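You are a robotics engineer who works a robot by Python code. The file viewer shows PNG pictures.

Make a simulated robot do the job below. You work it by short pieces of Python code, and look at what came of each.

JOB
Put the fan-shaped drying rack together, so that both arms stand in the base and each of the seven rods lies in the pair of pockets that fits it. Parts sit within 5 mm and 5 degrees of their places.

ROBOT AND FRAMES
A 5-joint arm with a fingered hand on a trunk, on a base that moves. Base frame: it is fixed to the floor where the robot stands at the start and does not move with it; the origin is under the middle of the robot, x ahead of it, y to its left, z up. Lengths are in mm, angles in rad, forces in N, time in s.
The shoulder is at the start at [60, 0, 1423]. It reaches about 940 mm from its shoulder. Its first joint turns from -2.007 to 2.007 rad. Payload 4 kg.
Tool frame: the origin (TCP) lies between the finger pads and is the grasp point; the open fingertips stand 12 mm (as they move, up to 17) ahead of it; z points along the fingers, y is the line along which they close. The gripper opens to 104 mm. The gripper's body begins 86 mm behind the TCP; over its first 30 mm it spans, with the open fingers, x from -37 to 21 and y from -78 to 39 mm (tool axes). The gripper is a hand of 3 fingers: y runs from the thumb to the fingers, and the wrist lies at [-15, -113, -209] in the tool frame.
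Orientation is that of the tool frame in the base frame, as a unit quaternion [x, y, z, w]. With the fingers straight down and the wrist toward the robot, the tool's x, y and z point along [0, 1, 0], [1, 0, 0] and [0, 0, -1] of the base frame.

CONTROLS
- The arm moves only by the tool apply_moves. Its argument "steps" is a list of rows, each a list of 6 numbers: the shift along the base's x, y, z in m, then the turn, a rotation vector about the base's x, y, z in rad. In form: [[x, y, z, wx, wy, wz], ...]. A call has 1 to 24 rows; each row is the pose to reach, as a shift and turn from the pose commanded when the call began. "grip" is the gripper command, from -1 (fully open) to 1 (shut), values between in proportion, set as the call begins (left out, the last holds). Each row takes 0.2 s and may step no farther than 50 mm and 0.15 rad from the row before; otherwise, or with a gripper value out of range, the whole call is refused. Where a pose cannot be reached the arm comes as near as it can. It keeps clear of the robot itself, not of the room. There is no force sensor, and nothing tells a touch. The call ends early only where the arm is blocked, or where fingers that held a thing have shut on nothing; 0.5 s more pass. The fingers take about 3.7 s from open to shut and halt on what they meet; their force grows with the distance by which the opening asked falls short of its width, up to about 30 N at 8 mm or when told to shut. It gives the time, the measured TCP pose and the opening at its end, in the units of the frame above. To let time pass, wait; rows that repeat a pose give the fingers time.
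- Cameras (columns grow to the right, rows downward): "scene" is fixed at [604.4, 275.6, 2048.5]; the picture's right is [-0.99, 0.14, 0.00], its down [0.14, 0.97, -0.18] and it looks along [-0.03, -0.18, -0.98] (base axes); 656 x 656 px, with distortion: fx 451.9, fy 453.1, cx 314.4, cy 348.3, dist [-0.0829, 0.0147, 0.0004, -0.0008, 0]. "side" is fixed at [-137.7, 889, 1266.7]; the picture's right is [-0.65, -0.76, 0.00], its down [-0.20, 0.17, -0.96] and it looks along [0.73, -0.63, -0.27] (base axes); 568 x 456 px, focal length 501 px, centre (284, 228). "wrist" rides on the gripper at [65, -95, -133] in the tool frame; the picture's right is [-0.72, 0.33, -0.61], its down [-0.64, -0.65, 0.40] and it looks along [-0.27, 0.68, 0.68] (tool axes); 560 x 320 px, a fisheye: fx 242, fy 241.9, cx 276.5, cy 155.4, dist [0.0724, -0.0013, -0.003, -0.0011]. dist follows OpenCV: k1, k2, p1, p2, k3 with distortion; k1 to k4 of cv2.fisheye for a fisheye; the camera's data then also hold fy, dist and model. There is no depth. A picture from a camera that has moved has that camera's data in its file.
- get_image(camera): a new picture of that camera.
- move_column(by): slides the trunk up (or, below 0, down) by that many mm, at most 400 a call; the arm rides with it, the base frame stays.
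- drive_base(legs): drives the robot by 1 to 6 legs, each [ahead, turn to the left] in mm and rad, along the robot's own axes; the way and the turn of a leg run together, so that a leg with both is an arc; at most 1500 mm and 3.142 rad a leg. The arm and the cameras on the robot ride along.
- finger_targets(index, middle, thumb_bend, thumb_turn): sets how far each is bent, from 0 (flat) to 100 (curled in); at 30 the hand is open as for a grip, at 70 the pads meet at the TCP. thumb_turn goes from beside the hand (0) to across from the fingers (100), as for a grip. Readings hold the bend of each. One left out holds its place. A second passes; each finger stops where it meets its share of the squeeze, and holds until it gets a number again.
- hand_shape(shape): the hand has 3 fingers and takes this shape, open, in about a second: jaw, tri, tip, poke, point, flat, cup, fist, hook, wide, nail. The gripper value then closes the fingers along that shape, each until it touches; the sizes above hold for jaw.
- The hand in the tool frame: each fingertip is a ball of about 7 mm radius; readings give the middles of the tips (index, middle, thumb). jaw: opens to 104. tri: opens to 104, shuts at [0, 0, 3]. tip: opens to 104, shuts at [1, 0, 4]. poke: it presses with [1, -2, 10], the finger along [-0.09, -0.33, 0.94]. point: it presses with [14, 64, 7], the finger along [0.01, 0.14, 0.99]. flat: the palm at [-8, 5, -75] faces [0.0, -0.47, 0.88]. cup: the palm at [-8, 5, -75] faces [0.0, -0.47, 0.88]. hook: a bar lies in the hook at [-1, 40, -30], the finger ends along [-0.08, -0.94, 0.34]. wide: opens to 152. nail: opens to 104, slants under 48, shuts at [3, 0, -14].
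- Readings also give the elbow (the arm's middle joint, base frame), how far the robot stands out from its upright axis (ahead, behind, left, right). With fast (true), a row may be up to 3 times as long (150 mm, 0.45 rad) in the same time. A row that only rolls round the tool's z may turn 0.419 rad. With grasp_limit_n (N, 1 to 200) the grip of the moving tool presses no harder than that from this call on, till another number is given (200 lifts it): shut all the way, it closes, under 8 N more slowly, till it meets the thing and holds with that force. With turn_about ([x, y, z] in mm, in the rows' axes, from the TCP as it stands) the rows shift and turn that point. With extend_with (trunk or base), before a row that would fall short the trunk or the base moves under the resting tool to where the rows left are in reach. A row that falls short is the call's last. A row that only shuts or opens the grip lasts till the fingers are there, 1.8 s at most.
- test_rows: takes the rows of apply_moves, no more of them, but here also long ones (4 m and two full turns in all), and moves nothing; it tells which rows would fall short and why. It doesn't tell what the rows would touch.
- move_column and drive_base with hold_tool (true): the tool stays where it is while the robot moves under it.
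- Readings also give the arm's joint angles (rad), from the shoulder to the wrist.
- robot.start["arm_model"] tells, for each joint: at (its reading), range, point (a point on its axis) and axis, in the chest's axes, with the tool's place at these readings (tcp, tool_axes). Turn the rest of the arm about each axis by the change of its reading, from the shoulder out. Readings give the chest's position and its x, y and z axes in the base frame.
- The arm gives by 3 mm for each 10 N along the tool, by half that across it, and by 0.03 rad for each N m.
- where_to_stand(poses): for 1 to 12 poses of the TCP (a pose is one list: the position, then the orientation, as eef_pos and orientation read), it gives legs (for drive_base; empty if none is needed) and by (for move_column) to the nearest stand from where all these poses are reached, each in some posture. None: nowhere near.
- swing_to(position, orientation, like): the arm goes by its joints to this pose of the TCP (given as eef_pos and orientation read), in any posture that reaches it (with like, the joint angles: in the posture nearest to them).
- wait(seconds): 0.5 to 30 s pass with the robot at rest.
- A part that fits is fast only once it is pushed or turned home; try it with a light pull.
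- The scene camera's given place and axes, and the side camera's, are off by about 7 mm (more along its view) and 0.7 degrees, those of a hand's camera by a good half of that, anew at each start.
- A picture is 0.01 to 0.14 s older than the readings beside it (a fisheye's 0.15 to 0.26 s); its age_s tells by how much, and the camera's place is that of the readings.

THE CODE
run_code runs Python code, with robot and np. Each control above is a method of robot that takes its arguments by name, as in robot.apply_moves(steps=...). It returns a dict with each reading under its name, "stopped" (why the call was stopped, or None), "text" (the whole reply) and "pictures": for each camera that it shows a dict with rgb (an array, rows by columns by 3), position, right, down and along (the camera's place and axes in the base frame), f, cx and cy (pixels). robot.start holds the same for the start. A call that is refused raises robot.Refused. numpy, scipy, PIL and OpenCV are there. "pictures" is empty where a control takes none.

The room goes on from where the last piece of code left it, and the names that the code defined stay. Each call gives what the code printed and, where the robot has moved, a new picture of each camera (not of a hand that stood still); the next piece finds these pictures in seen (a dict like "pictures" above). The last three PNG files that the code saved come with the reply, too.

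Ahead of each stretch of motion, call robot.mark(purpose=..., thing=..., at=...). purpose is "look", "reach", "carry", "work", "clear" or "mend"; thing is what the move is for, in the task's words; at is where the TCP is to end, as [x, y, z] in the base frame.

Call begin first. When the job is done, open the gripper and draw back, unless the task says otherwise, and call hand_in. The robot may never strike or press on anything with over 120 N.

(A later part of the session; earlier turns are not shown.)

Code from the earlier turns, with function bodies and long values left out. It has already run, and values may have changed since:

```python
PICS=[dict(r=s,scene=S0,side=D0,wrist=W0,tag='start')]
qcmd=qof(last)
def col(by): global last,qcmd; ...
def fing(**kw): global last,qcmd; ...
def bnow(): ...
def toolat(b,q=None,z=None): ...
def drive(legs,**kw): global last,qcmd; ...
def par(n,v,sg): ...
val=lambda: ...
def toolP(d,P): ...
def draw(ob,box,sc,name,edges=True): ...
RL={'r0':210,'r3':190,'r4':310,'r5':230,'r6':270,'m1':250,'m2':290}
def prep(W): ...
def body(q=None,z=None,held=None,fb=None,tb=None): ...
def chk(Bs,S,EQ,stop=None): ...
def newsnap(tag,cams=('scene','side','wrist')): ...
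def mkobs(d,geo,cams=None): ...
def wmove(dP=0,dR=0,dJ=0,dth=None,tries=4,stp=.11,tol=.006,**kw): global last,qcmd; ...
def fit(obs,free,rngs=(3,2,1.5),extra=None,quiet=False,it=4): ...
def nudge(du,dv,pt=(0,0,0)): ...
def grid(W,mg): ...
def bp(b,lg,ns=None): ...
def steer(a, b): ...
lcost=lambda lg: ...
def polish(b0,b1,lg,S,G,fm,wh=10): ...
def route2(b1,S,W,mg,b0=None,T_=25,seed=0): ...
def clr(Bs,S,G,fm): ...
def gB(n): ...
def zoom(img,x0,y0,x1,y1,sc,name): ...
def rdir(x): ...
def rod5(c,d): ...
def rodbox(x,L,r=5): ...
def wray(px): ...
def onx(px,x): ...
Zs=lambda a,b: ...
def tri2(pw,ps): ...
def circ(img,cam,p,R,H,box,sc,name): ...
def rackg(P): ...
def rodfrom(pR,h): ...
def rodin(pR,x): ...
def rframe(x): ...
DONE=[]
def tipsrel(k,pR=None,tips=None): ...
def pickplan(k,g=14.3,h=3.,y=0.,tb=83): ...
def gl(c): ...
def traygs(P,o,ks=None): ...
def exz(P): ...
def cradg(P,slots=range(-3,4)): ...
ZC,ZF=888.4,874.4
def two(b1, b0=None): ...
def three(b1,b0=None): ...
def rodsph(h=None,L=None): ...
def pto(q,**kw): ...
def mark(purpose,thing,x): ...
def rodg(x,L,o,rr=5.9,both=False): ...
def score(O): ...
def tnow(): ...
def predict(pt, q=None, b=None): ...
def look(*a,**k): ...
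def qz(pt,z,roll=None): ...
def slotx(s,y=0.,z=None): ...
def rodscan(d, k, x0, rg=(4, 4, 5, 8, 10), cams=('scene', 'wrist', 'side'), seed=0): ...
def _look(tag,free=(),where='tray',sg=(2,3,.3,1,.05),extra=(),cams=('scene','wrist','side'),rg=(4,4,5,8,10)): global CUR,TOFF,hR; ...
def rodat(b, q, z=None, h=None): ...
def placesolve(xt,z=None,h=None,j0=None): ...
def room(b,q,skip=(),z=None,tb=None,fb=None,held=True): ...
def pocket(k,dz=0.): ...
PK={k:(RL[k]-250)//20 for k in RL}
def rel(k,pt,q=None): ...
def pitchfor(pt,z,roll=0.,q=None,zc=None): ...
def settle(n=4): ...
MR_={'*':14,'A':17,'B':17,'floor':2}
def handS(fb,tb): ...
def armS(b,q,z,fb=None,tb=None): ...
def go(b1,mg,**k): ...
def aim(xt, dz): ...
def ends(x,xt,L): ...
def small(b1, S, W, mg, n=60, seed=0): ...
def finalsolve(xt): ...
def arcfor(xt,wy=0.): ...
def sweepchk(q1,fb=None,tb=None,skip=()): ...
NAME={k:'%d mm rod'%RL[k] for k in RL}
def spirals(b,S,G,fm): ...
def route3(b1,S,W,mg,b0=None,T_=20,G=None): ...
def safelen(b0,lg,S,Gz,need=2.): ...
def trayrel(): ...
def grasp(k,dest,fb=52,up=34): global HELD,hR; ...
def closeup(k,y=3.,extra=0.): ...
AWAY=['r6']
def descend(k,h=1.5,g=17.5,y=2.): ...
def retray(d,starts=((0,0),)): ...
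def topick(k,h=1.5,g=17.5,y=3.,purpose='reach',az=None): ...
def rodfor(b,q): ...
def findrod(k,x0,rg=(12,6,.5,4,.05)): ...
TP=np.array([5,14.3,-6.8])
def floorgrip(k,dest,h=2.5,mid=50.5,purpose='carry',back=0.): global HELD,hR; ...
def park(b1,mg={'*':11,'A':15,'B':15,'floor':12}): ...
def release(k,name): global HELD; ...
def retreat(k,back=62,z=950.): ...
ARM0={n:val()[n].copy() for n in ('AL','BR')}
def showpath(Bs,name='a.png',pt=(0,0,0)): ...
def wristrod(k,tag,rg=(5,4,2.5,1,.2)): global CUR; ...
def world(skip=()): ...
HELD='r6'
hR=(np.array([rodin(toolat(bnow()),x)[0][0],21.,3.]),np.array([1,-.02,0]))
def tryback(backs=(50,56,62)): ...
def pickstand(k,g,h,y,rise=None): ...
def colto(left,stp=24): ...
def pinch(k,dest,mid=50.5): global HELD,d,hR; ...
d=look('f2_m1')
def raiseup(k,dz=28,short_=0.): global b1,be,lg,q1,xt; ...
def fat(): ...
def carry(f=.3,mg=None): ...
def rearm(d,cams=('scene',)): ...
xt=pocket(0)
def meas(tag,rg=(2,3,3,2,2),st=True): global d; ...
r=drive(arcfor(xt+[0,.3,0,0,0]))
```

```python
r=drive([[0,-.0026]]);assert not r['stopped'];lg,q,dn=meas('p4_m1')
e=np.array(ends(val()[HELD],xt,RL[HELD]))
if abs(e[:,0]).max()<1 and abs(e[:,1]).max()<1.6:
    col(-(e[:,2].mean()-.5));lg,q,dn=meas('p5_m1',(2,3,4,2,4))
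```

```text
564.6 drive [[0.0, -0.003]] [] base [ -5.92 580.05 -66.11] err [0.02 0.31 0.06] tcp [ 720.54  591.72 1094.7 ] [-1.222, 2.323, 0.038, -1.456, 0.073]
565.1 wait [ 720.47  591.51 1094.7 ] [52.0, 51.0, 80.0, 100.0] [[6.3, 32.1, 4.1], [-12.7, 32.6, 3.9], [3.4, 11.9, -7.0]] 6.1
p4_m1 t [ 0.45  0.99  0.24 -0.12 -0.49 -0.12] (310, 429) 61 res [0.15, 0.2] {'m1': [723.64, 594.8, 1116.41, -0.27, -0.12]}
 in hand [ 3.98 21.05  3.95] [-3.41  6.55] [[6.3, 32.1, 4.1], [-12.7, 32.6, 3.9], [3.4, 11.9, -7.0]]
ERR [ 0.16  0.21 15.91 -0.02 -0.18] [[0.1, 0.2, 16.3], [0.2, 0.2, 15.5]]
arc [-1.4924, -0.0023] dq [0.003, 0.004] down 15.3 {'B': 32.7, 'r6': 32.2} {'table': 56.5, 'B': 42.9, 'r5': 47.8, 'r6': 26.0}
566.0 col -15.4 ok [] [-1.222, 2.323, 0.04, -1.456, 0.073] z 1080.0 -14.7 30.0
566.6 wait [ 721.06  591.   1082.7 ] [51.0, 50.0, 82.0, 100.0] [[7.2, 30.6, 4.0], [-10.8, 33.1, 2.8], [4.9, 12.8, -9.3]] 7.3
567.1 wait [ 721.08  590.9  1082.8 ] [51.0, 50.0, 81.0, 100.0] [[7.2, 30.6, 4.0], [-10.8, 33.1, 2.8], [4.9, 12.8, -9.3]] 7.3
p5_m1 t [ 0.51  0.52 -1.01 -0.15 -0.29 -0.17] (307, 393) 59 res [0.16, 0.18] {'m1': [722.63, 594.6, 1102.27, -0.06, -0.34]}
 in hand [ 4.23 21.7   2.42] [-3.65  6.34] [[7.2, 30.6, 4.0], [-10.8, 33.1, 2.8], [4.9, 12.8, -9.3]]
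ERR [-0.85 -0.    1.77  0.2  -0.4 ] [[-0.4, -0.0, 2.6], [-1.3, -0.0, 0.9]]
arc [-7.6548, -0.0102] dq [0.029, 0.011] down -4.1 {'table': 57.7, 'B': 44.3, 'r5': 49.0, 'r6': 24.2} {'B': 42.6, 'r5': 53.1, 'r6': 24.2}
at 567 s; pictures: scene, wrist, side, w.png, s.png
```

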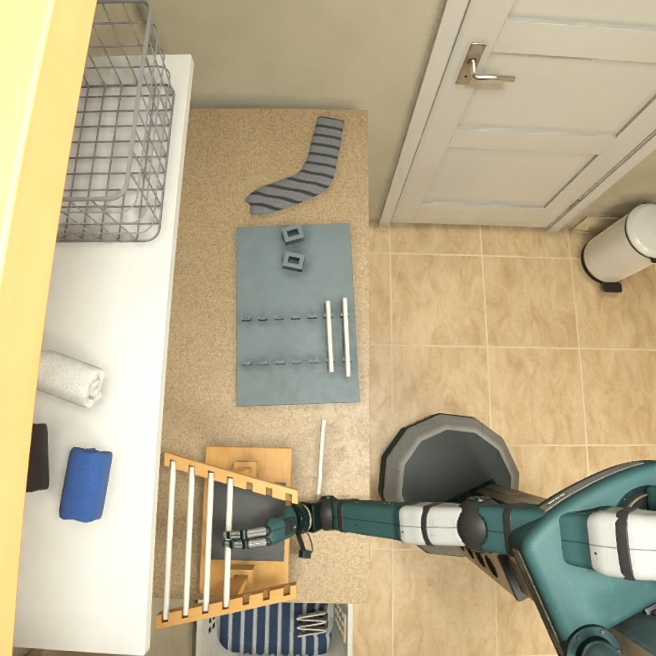

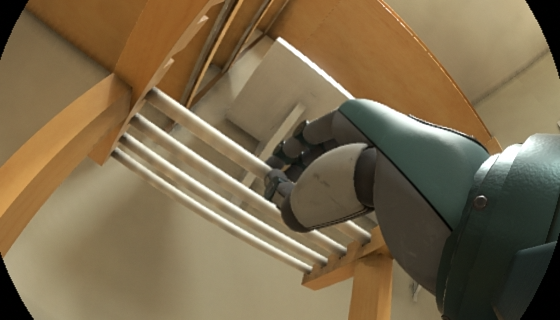

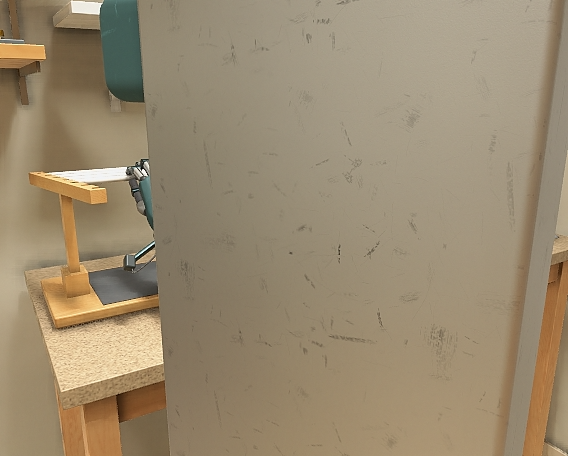

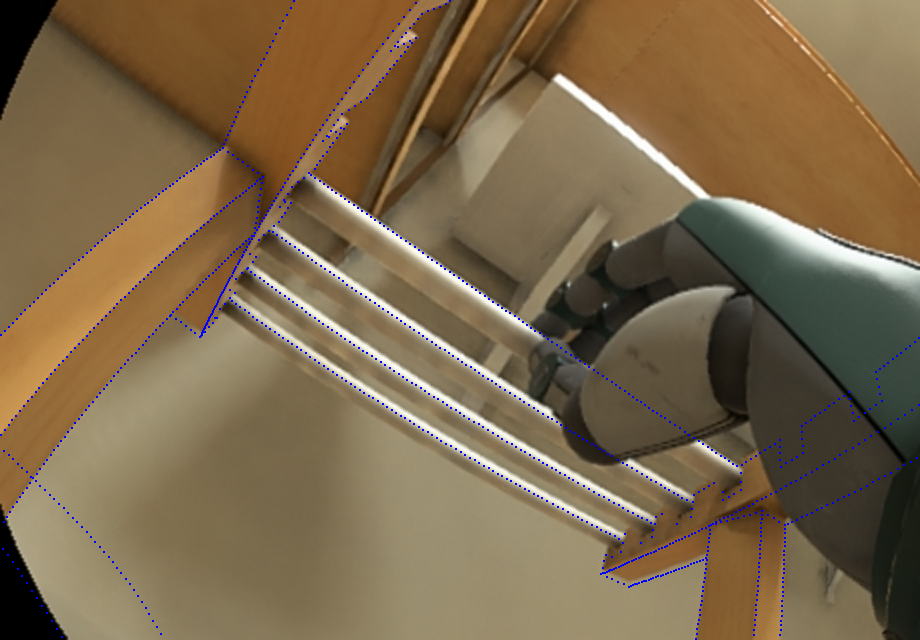

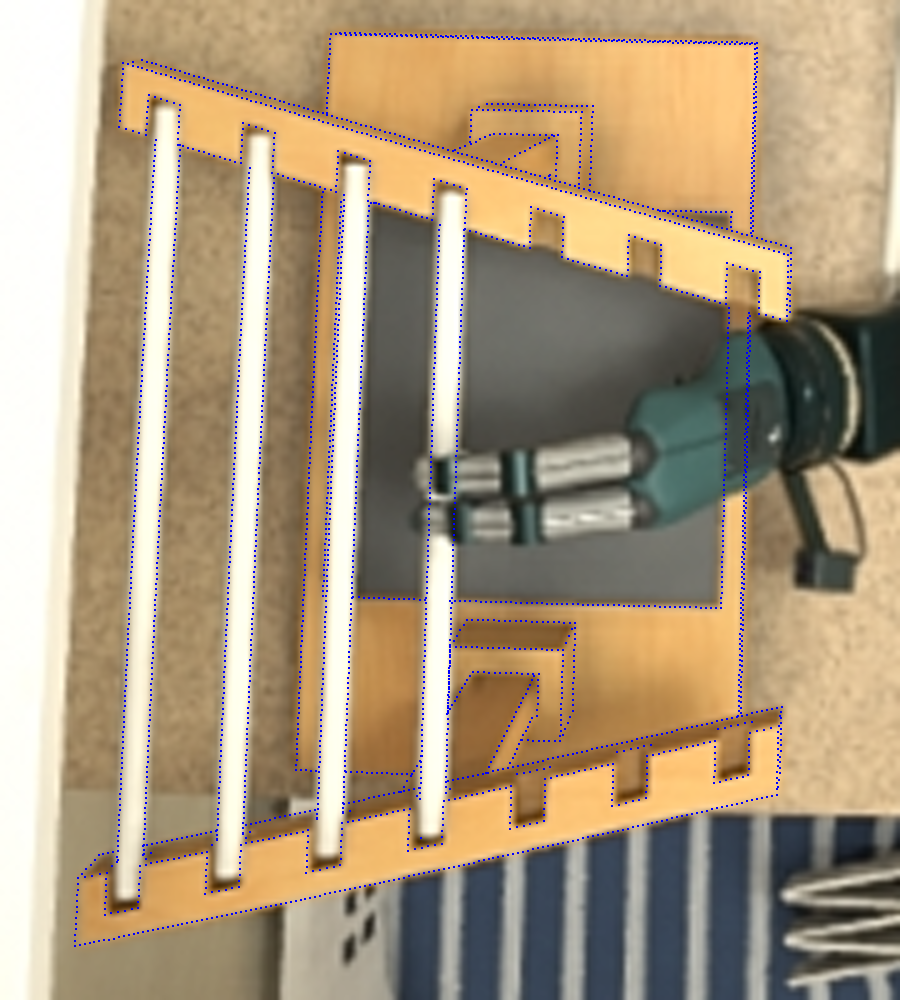

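```python
d=release('m1',NAME['m1']);rearm(d);tryback((56,62,68))
```

```text
568.1 fing {'index': 41, 'middle': 41, 'thumb_bend': 70} None [40.0, 41.0, 72.0, 100.0] [[6.1, 45.2, 3.8], [-10.7, 44.8, 3.5], [-1.6, -7.6, 2.9]] 38.9
568.6 wait [ 720.37  592.1  1080.1 ] [41.0, 41.0, 72.0, 100.0] [[6.1, 45.2, 3.8], [-10.7, 44.8, 3.5], [-1.6, -7.6, 2.9]] 38.0
Rm1 t [ 0.5   0.36 -0.48 -0.06 -0.35 -0.08] (297, 406) 0 res [0.15, 0.23] {'m1': [722.87, 594.58, 1100.09, -0.31, -0.47]}
ends [[-0.7, -0.0, 0.8], [-0.5, -0.0, -1.6]] [[  0.29   0.65  25.12]
 [  1.96 -16.01  23.64]
 [  1.32  -3.57 -28.07]]
AL [ 2.45  0.18  0.18  0.01  0.71 -0.11]
BR [ 2.65 -0.01  0.2   0.    0.77 -0.01]
56 [[-142.80801277345535, -0.18694877777795968]] {'table': 57.2, 'A': 46.5, 'B': 43.0, 'r5': 48.5, 'r6': 32.3, 'm1': 10.2}
   {'A': 44.5, 'B': 46.0, 'm1': 7.9, 'r6': 42.4, 'base': 51.4}
62 [[-158.02428973162208, -0.20776059846662756]] {'table': 57.2, 'A': 44.9, 'B': 42.8, 'r5': 48.5, 'r6': 32.3, 'm1': 10.2}
   {'A': 43.4, 'B': 46.8, 'm1': 12.1, 'r6': 46.7, 'base': 51.4}
68 [[-173.21084681897597, -0.22871349603633856]] {'table': 57.2, 'A': 43.5, 'B': 42.6, 'r5': 48.5, 'r6': 32.3, 'm1': 10.2}
   {'A': 42.8, 'B': 47.6, 'm1': 17.4, 'r6': 52.3, 'base': 51.4}
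at 569 s; pictures: scene, wrist, side, w.png, s.png
```

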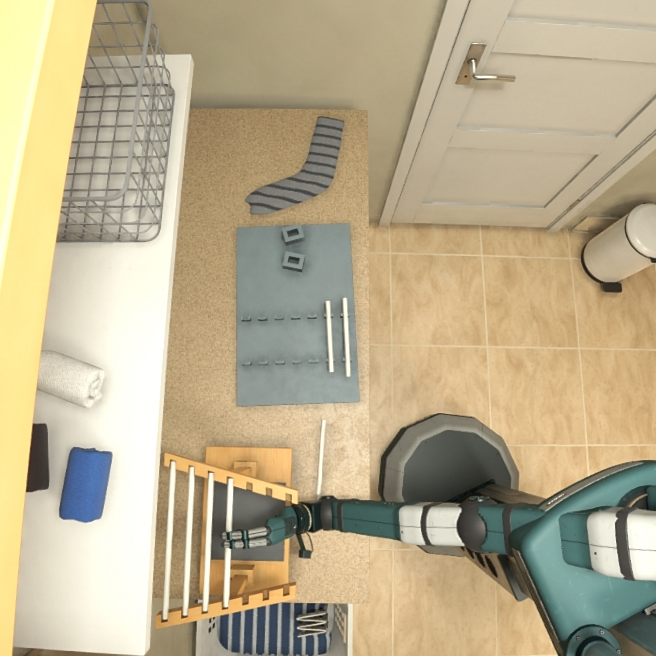

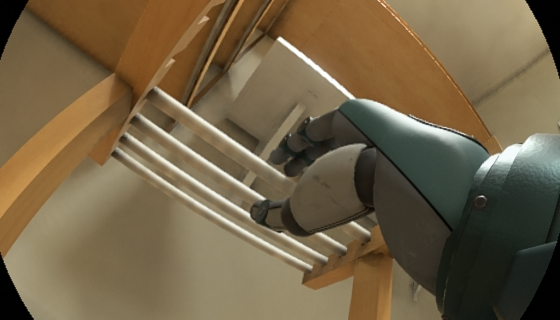

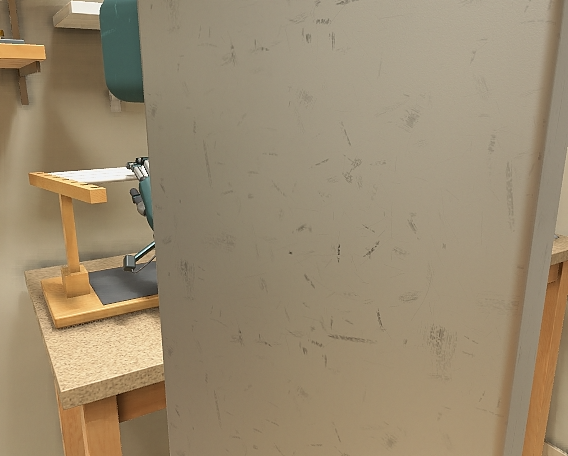

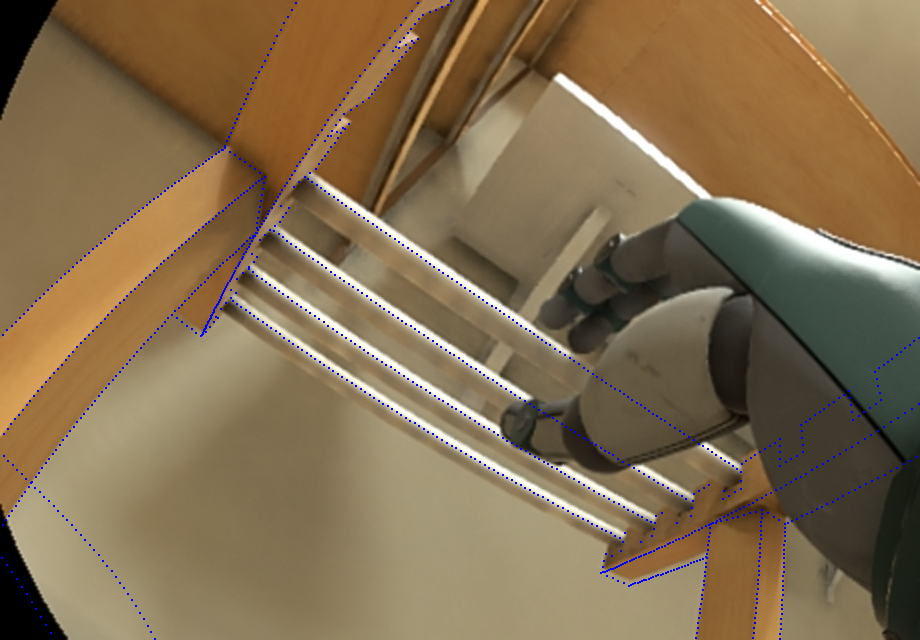

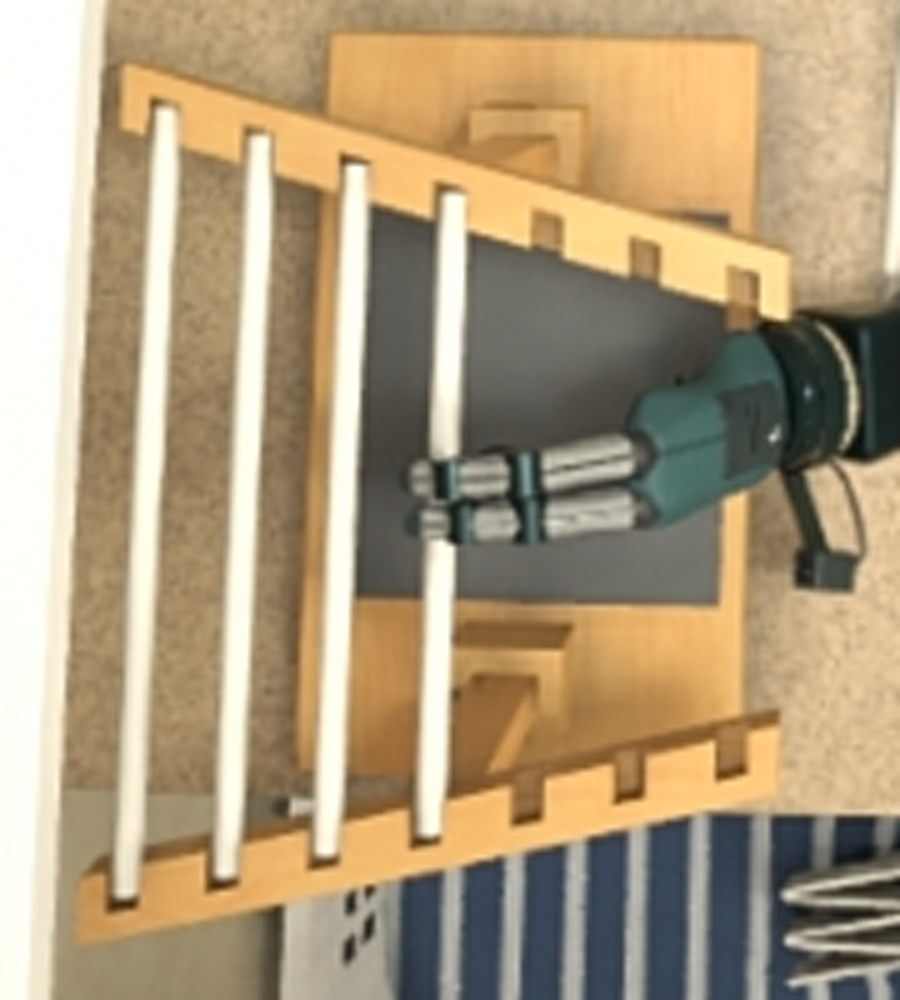

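```python
retreat('m1',back=66,z=940.);mark('reach',NAME['r5'],val()['r5']);fing(index=41,middle=41,thumb_bend=82)
x=val()['r5'].copy();x[2]=865.4;findrod('r5',x)
bm,qm=pickstand('r5',15.5,6.5,2);print(bm,qm,room(bm,qm,tb=83))
S=body();lg=route3(bm,S,fat(),MR_,T_=40);print(chk(bp(bnow(),lg),S,prep(world())));showpath(bp(bnow(),lg))
```

```text
{'table': 57.2, 'A': 43.9, 'B': 42.7, 'r5': 48.5, 'r6': 32.3, 'm1': 10.2}
570.6 drive [[-168.152, -0.222]] [] base [-56.06 738.71 -78.91] err [ 0.52 -1.71 -0.08] tcp [ 654.13  590.01 1079.9 ] [-1.223, 2.328, 0.028, -1.449, 0.073]
571.5 col 15.5 ok [] [-1.222, 2.327, 0.028, -1.45, 0.073] z 1095.7 15.8 15.0
572.5 col 15.0 ok [] [-1.222, 2.327, 0.028, -1.449, 0.073] z 1111.8 16.1 0.0
{'A': 44.7, 'B': 45.3, 'm1': 15.0, 'r6': 50.3, 'base': 42.5}
574.4 wmove 7 / 7 (-10, 9) ok [-1.222, 2.327, 0.033, -0.719, 0.002] tcp [680.16 582.74 939.8 ]
575.2 fing {'index': 41, 'middle': 41, 'thumb_bend': 82} None [41.0, 41.0, 84.0, 100.0] [[6.1, 45.2, 3.8], [-10.7, 44.8, 3.5], [4.4, 14.2, -7.4]] 17.6
r5 [535.28 458.3  865.4   -3.43  -0.  ] 39
[-201.52  551.9   -74.31] [-1.22  2.32  0.04 -0.36 -0.  ] {'table': 4.6, 'base': 51.1, 'r5': 2.2}
route 1162 [[-52.98, -0.62], [388.19, 0.0], [-117.26, 0.7]] 0
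{'crad': 52.0, 'base': 34.5, 'B': 18.0, 'r0': 47.5, 'r3': 47.6}
[-210.26  437.34 -114.43] [-49.75 790.79 -74.31]
at 575 s; pictures: scene, wrist, side, a.png
```

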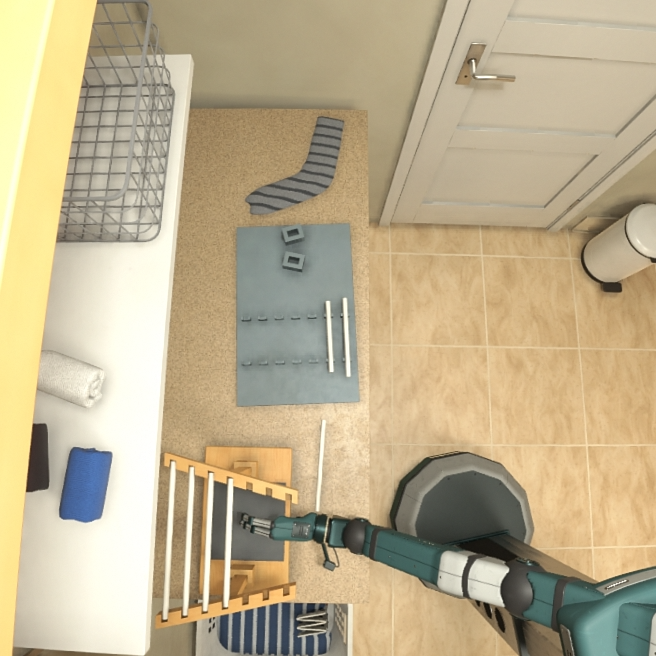

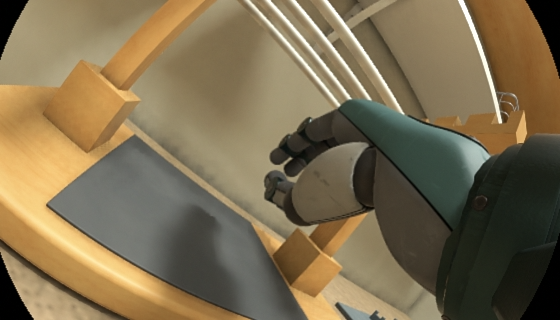

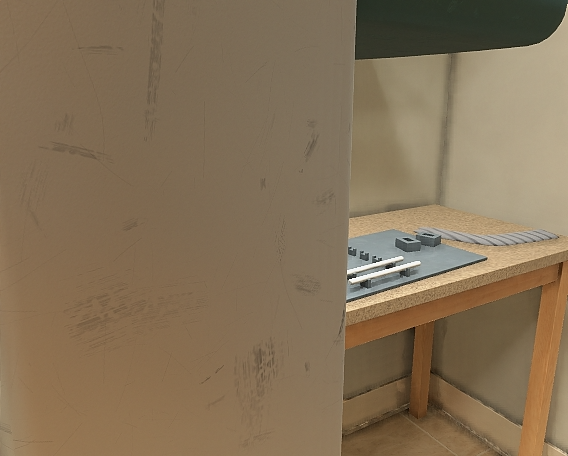

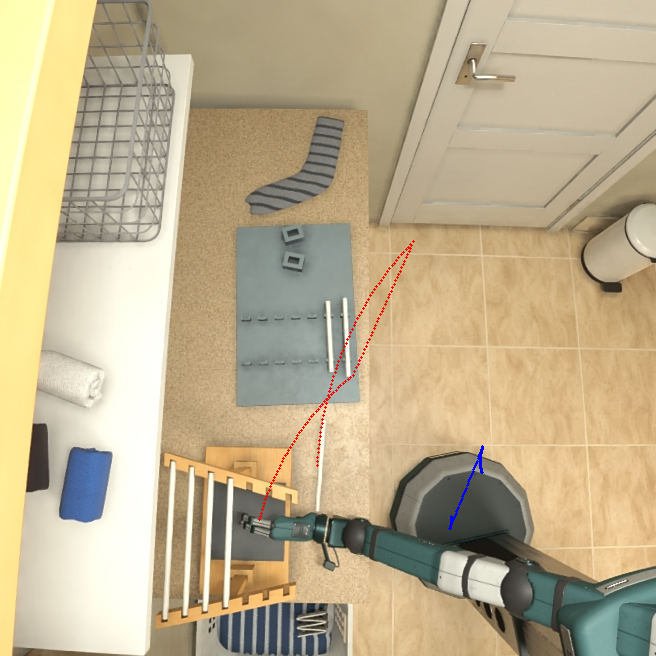

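```python
go(bm,MR_,lg=lg,T_=30,W=fat());settle();xs=val()['r5'].copy()
d=wristrod('r5','w_r5a',rg=(5,4,1,1,.2))
for x in (xs,val()['r5']):
    F=rframe(x);q=qz(TP,x[2]+4.2,0.);print(F@(predict(TP,q)-x[:3]))
print(sweepchk(q,tb=83));draw(d['O'][1],(0,60,400,320),3,'w.png')
```

```text
path {'B': 17.8}
581.1 drive [[-49.398, -0.633], [381.058, 0.012], [-113.06, 0.702]] ["stopped in leg 3: the robot was blocked (arm near the robot's body); the commanded pose is now the measured one"] base [-204.43  454.93 -109.09] err [ -2.91 -96.96 -34.78] tcp [354.33 -50.61 940.4 ] [-1.223, 2.318, 0.047, -0.726, 0.003]
stopped, planning anew
route 379 [[-89.36, 0.55], [-9.15, 0.06]] 0
 path {}
584.0 drive [[-89.364, 0.55], [-9.146, 0.057]] [] base [-200.21  551.2   -74.33] err [ 1.31 -0.7  -0.02] tcp [545.74 453.69 941.  ] [-1.223, 2.32, 0.044, -0.721, 0.003]
584.5 wait [546.25 453.67 940.5 ] [41.0, 41.0, 84.0, 100.0] [[6.1, 45.2, 3.8], [-10.7, 44.8, 3.5], [4.4, 14.2, -7.4]] 17.6
585.0 wait [546.22 453.87 940.5 ] [41.0, 41.0, 84.0, 100.0] [[6.1, 45.2, 3.8], [-10.7, 44.8, 3.5], [4.4, 14.2, -7.4]] 17.6
r5 [536.01 456.8  865.94  -3.5   -0.04] [ 0.73 -1.51  0.54 -0.07 -0.04] 30
[[ 42.18   3.62 105.78]
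 [ 41.48 -13.17 105.61]
 [ 13.35   2.34  89.76]]
[-16.02   1.9    4.2 ]
[-16.53   3.34   4.2 ]
{'r5': 2.9, 'table': 2.3, 'base': 43.6}
at 585 s; pictures: scene, wrist, side, w.png
```

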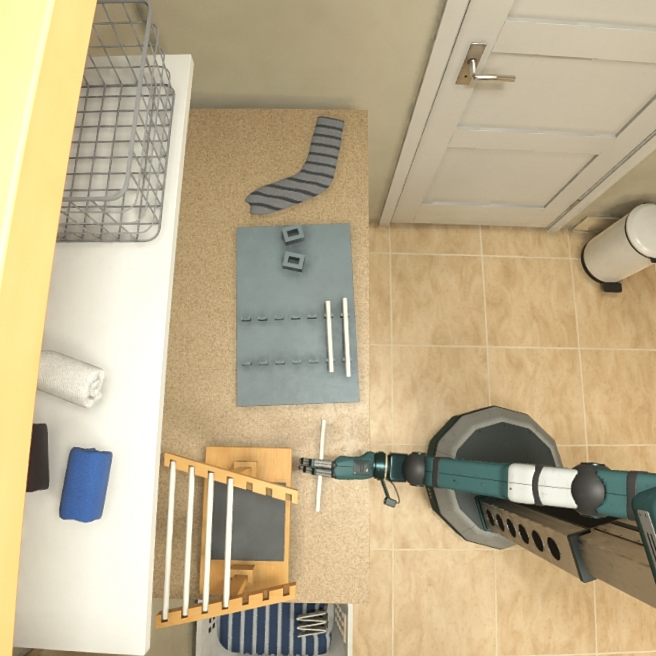

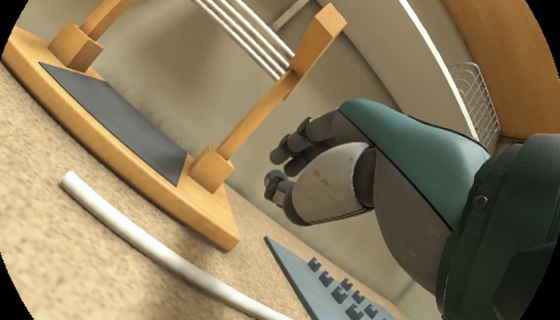

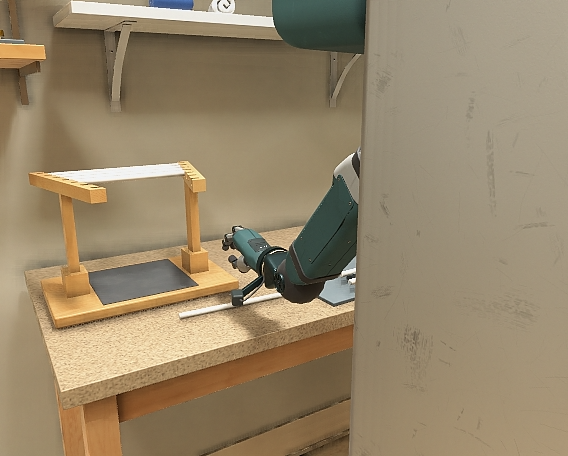

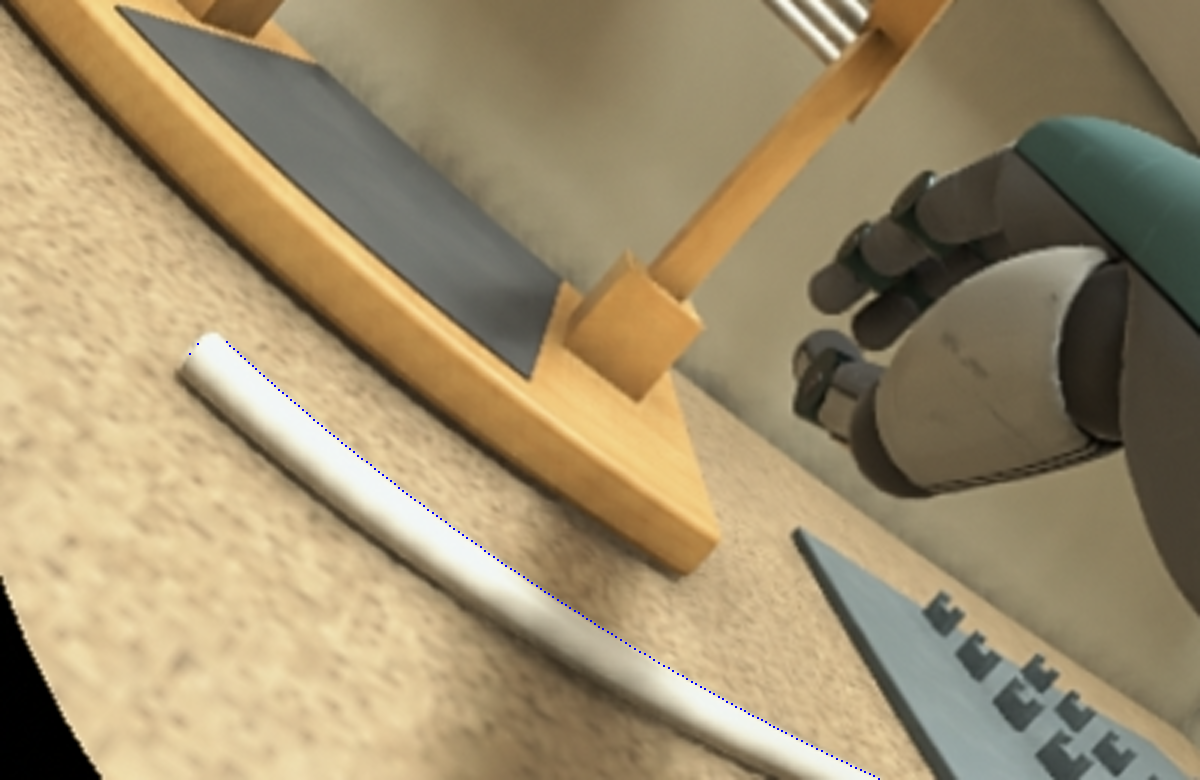

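```python
x=val()['r5'];pto(qz(TP,x[2]+4.,0.),stp=.07);settle();d=wristrod('r5','w_r5b')
zoom(newsnap('y',('side',))['side']['rgb'],160,240,320,340,7,'b.png')
```

```text
586.6 wmove 6 / 6 (2, 9) ok [-1.222, 2.311, 0.056, -0.346, -0.003] tcp [512.83 456.58 859.7 ]
587.1 wait [512.95 456.5  859.8 ] [41.0, 41.0, 84.0, 100.0] [[6.1, 45.2, 3.8], [-10.7, 44.8, 3.5], [4.4, 14.2, -7.4]] 17.6
r5 [537.85 456.69 864.06  -3.38  -0.01] [ 1.84 -0.11 -1.88  0.12  0.02] 22
[[ 16.12   3.1   12.48]
 [ 15.38 -13.69  12.61]
 [-16.59   1.88   8.28]]
at 587 s; pictures: scene, wrist, side, w.png, b.png
```

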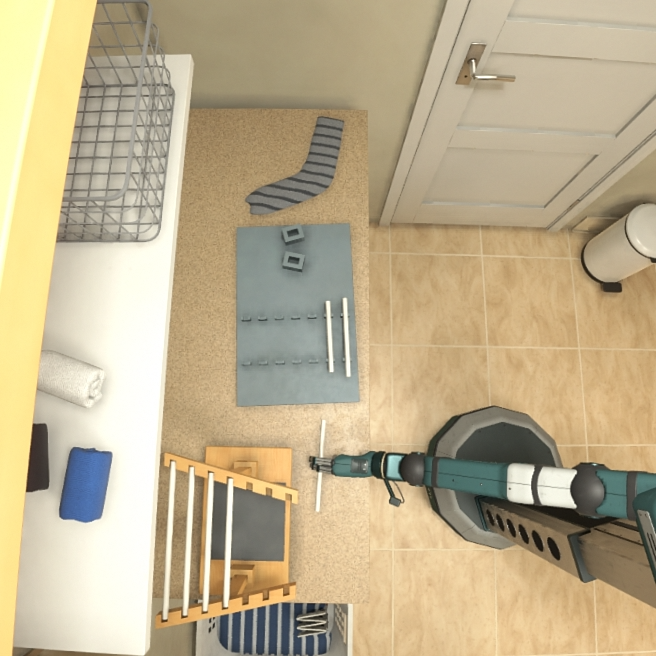

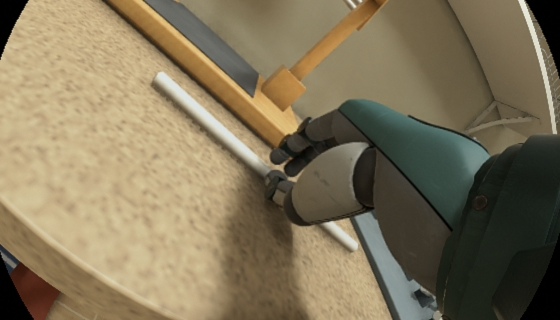

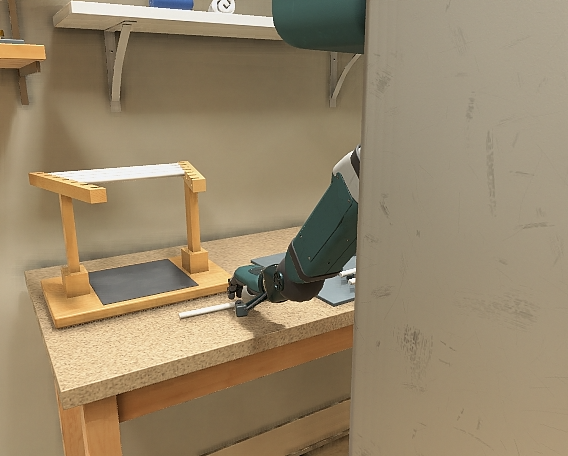

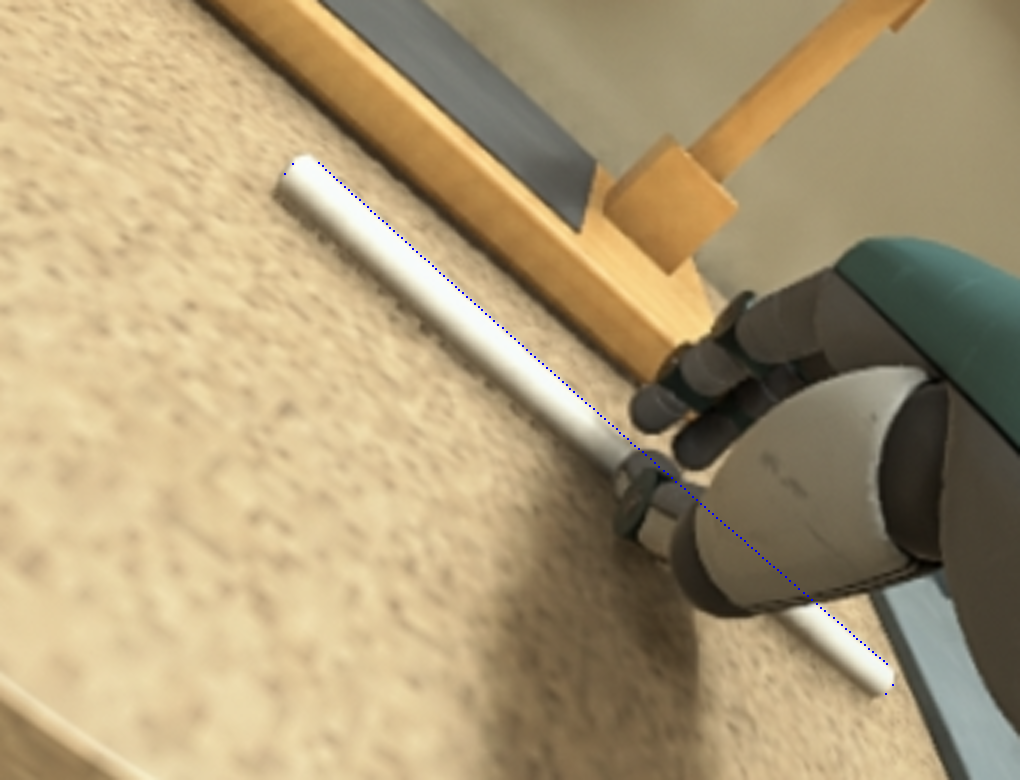

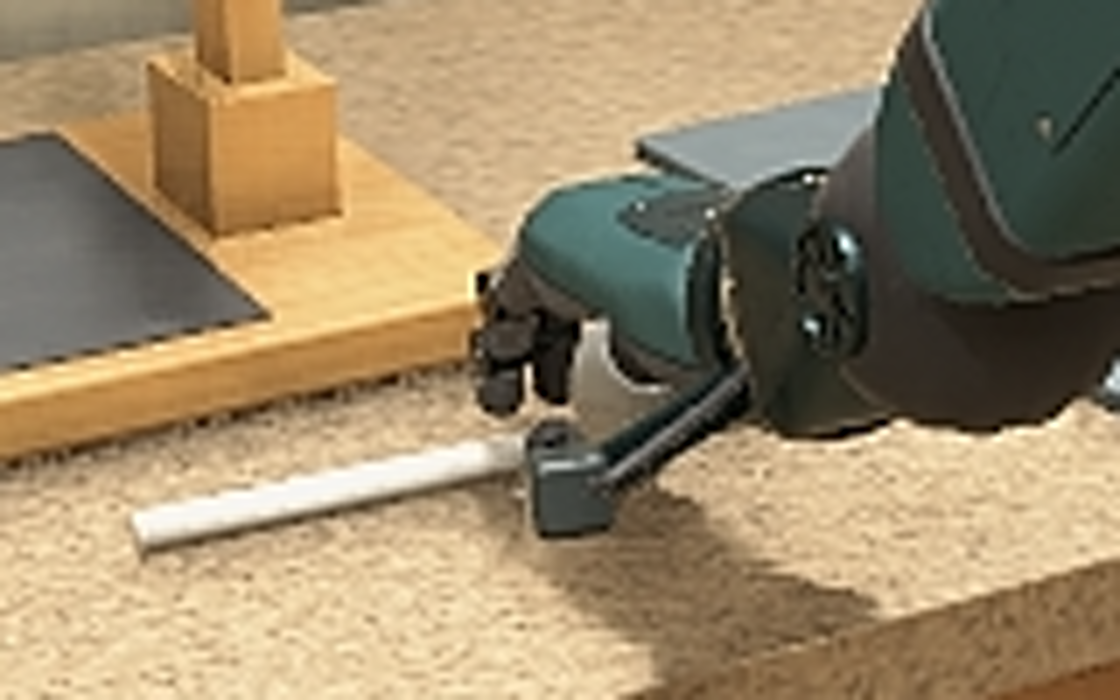

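```python
x=val()['r5'];pto(qz(TP,x[2]+3.7,0.));settle();d=wristrod('r5','w_r5c');t=tipsrel('r5',tnow())
assert t[2,2]<5.3 and t[2,0]>-20.5
def pinch(k,dest,mid=50.5,z=ZC+36,tray=True):
    global HELD,hR,d
    x=val()[k];fing(index=52,middle=mid);HELD=k;hR=(np.array([rodin(toolat(bnow()),x)[0][0],21.,3.]),np.array([1,-.01,0]));assert last['width']>4.6
    if k in AWAY: AWAY.remove(k)
    mark('carry',NAME[k],dest);pto(pitchfor(hR[0],z,qcmd[4]),stp=.05);settle()
    if tray: retray(newsnap('x',('scene',)))
    d=look('f'+k+str(len(PICS)),where='tray' if tray else 'rack');print(tipsrel(k,tnow()));draw(d['O'][1],(60,20,400,280),3,'w.png')
pinch('r5',pocket(-1),z=900,tray=False)
```

```text
587.7 wmove 1 / 1 (-5, 4) ok [-1.223, 2.323, 0.031, -0.314, 0.005] tcp [509.57 457.97 855.5 ]
588.2 wait [509.79 457.2  855.6 ] [41.0, 41.0, 84.0, 100.0] [[6.1, 45.2, 3.8], [-10.7, 44.8, 3.5], [4.4, 14.2, -7.4]] 17.6
588.7 wait [509.25 457.41 856.3 ] [41.0, 41.0, 84.0, 100.0] [[6.1, 45.2, 3.8], [-10.7, 44.8, 3.5], [4.4, 14.2, -7.4]] 17.6
589.2 wait [509.35 457.43 856.4 ] [41.0, 41.0, 84.0, 100.0] [[6.1, 45.2, 3.8], [-10.7, 44.8, 3.5], [4.4, 14.2, -7.4]] 17.6
r5 [538.08 457.23 864.48  -3.26  -0.03] [ 0.23  0.55  0.42  0.12 -0.01] 22
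[[ 13.22   3.51   8.03]
 [ 12.42 -13.28   8.06]
 [-19.56   2.42   4.37]]
590.5 fing {'index': 52, 'middle': 50.5} None [52.0, 51.0, 81.0, 100.0] [[5.7, 30.2, 3.4], [-10.2, 32.3, 3.0], [3.9, 12.3, -7.1]] 6.1
591.8 wmove 4 / 4 (-7, 4) ok [-1.223, 2.323, 0.033, -0.483, 0.007] tcp [529.5  455.68 890.7 ]
592.3 wait [529.5  455.68 890.6 ] [51.0, 49.0, 81.0, 100.0] [[5.2, 31.1, 5.1], [-11.0, 34.0, 4.9], [4.5, 13.2, -6.9]] 6.3
592.8 wait [529.4  455.66 890.6 ] [51.0, 49.0, 81.0, 100.0] [[5.2, 31.1, 5.1], [-11.0, 34.0, 4.9], [4.5, 13.2, -6.9]] 6.3
fr5163 t [-0.64  0.56  0.49  0.08  0.4  -0.15] (274, 352) 67 res [0.15, 0.14] {'r5': [549.38, 456.67, 899.96, -2.73, -3.62]}
 in hand [ 1.93 22.47  4.63] [-3.75  2.27] [[5.2, 31.1, 5.1], [-11.0, 34.0, 4.9], [4.5, 13.2, -6.9]]
[[  7.41   2.71   4.8 ]
 [  9.16 -13.64   5.49]
 [-14.14   2.71   4.25]]
at 593 s; pictures: scene, wrist, side, w.png
```

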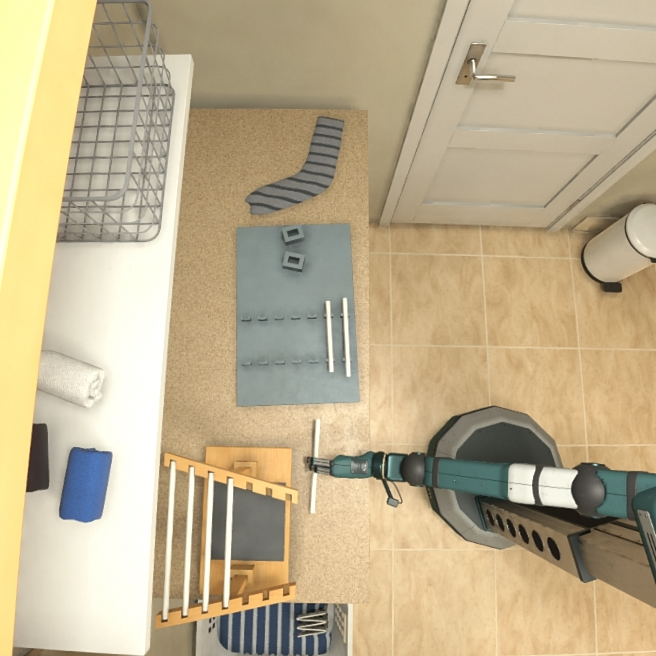

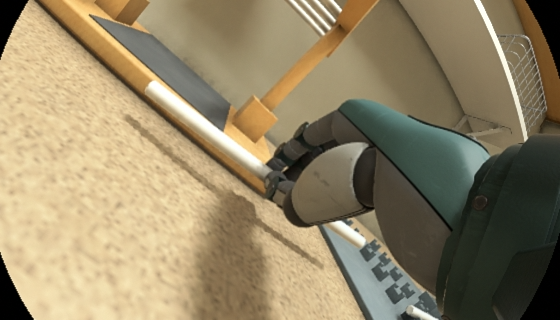

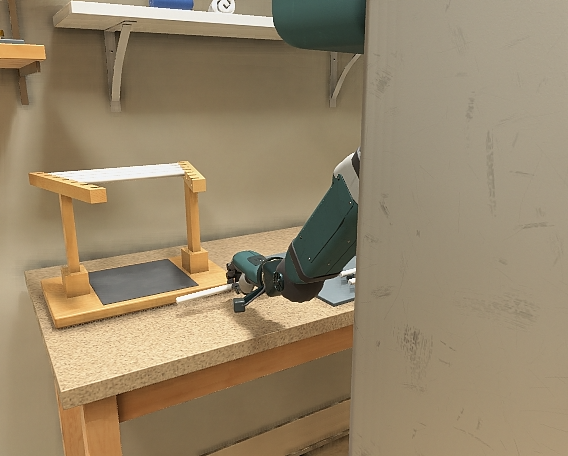

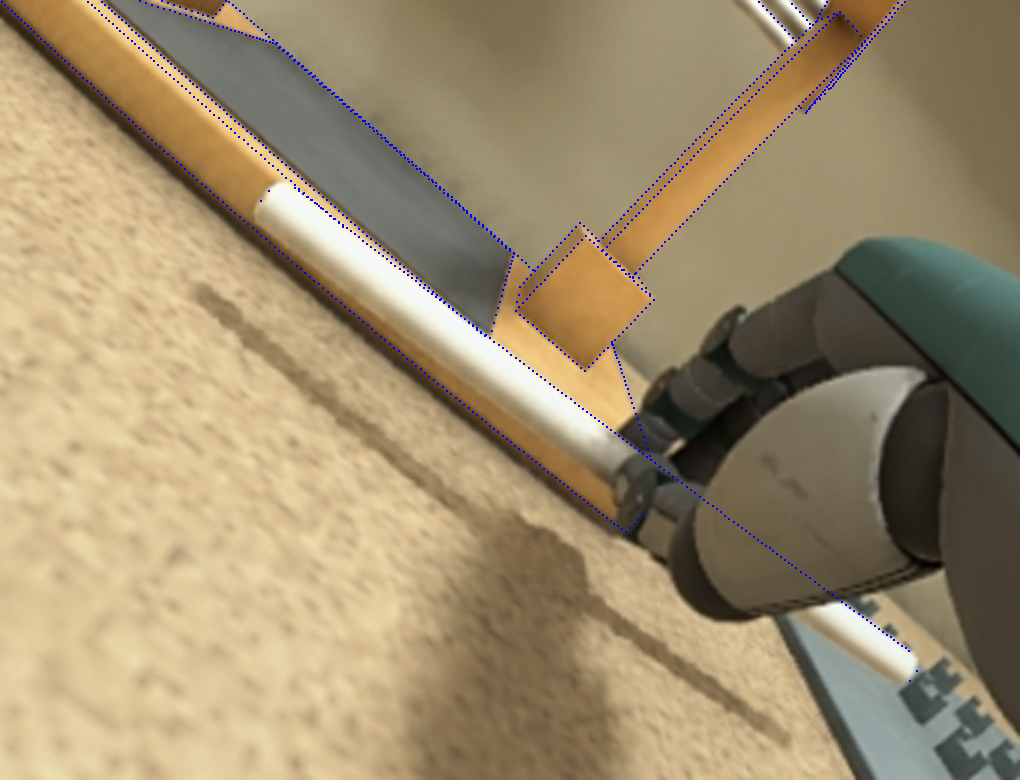

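```python
xt=pocket(-1);b1,q1=placesolve(pocket(-1,29));qu=q1.copy();qu[3]=-1.95;print(b1,q1,sweepchk(qu))
print([room(b1,np.r_[q1[:3],j,q1[4]],held=False) for j in (-1.45,-1.6,-1.75,-1.95)])
MR3={**MR_,'A':21,'B':21}
S=body(qu,None,rodsph());lg=route3(b1,S,fat(),MR3,T_=30);print(chk(bp(bnow(),lg),S,prep(world())))
for f in (.15,.3,1):
    b=bp(bnow(),[[lg[0][0]*f,lg[0][1]*f]])[-1];o={}
    for t in np.linspace(.15,1,40):
        for k,v in room(b,qcmd+t*(qu-qcmd)).items(): o[k]=min(v,o.get(k,99))
    print(f,b,o)
print(chk(bp(bnow(),lg[:1]),body(pitchfor(hR[0],960.,q1[4]),None,rodsph()),prep(world())))
```

```text
[-49.68 642.05 -70.87] [-1.22  2.32  0.03 -1.42  0.08] {'table': 25.8, 'tray': 49.2, 'base': 47.9, 'B': 20.2}
[{'A': 52.1, 'B': 38.0, 'm1': 40.9}, {'A': 52.7, 'B': 38.5}, {'A': 56.0, 'B': 42.2}, {'B': 51.3}]
route 1276 [[46.91, -0.78], [-386.32, 0.18], [220.5, 0.66]] 0
{'B': 51.3}
0.15 [-199.71  544.26  -81.03] {'r3': 57.4, 'B': 29.6}
0.3 [-199.02  537.26  -87.74] {'r0': 45.2, 'r3': 47.5}
1 [-206.53  505.72 -119.02] {}
{'crad': 54.7, 'r0': 50.3, 'r3': 50.4}
at 593 s; pictures: none, as the robot has not moved
```

```python
raiseup('r5',dz=30,short_=5)
```

```text
{'table': 25.8, 'tray': 49.2, 'base': 47.9, 'B': 20.2} {'B': 54.0}
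595.9 wmove 13 / 13 (-2, 4) ok [-1.222, 2.318, 0.04, -1.957, 0.075] tcp [ 440.17  463.37 1197.9 ]
596.4 wait [ 440.5   463.22 1197.7 ] [51.0, 49.0, 81.0, 100.0] [[5.2, 31.1, 5.1], [-11.0, 34.0, 4.9], [4.5, 13.2, -6.9]] 6.3
u_r5164 t [ 0.34  0.27 -0.04  0.01 -0.    0.02] (0, 0) 60 res [0.15, 0.06] {'r5': [433.08, 466.23, 1220.07, -4.45, -0.17]}
 in hand [ 2.82 23.38  5.57] [-3.66  2.63] [[5.2, 31.1, 5.1], [-11.0, 34.0, 4.9], [4.5, 13.2, -6.9]]
AL [ 2.47  0.19  0.19  0.01  0.72 -0.11]
BR [ 2.65 -0.    0.2   0.    0.77 -0.02]
[-52.85 638.19 -70.51] [-1.22  2.32  0.04 -1.43  0.08] {'A': 15.0, 'B': 15.1, 'm1': 38.6}
route 1258 [[24.38, -0.78], [-372.94, 0.23], [232.17, 0.62]] 0
{'B': 56.4}
[-203.98  527.52 -119.02] [-54.51 871.27 -70.51]
at 596 s; pictures: scene, wrist, side, a.png, w.png
```

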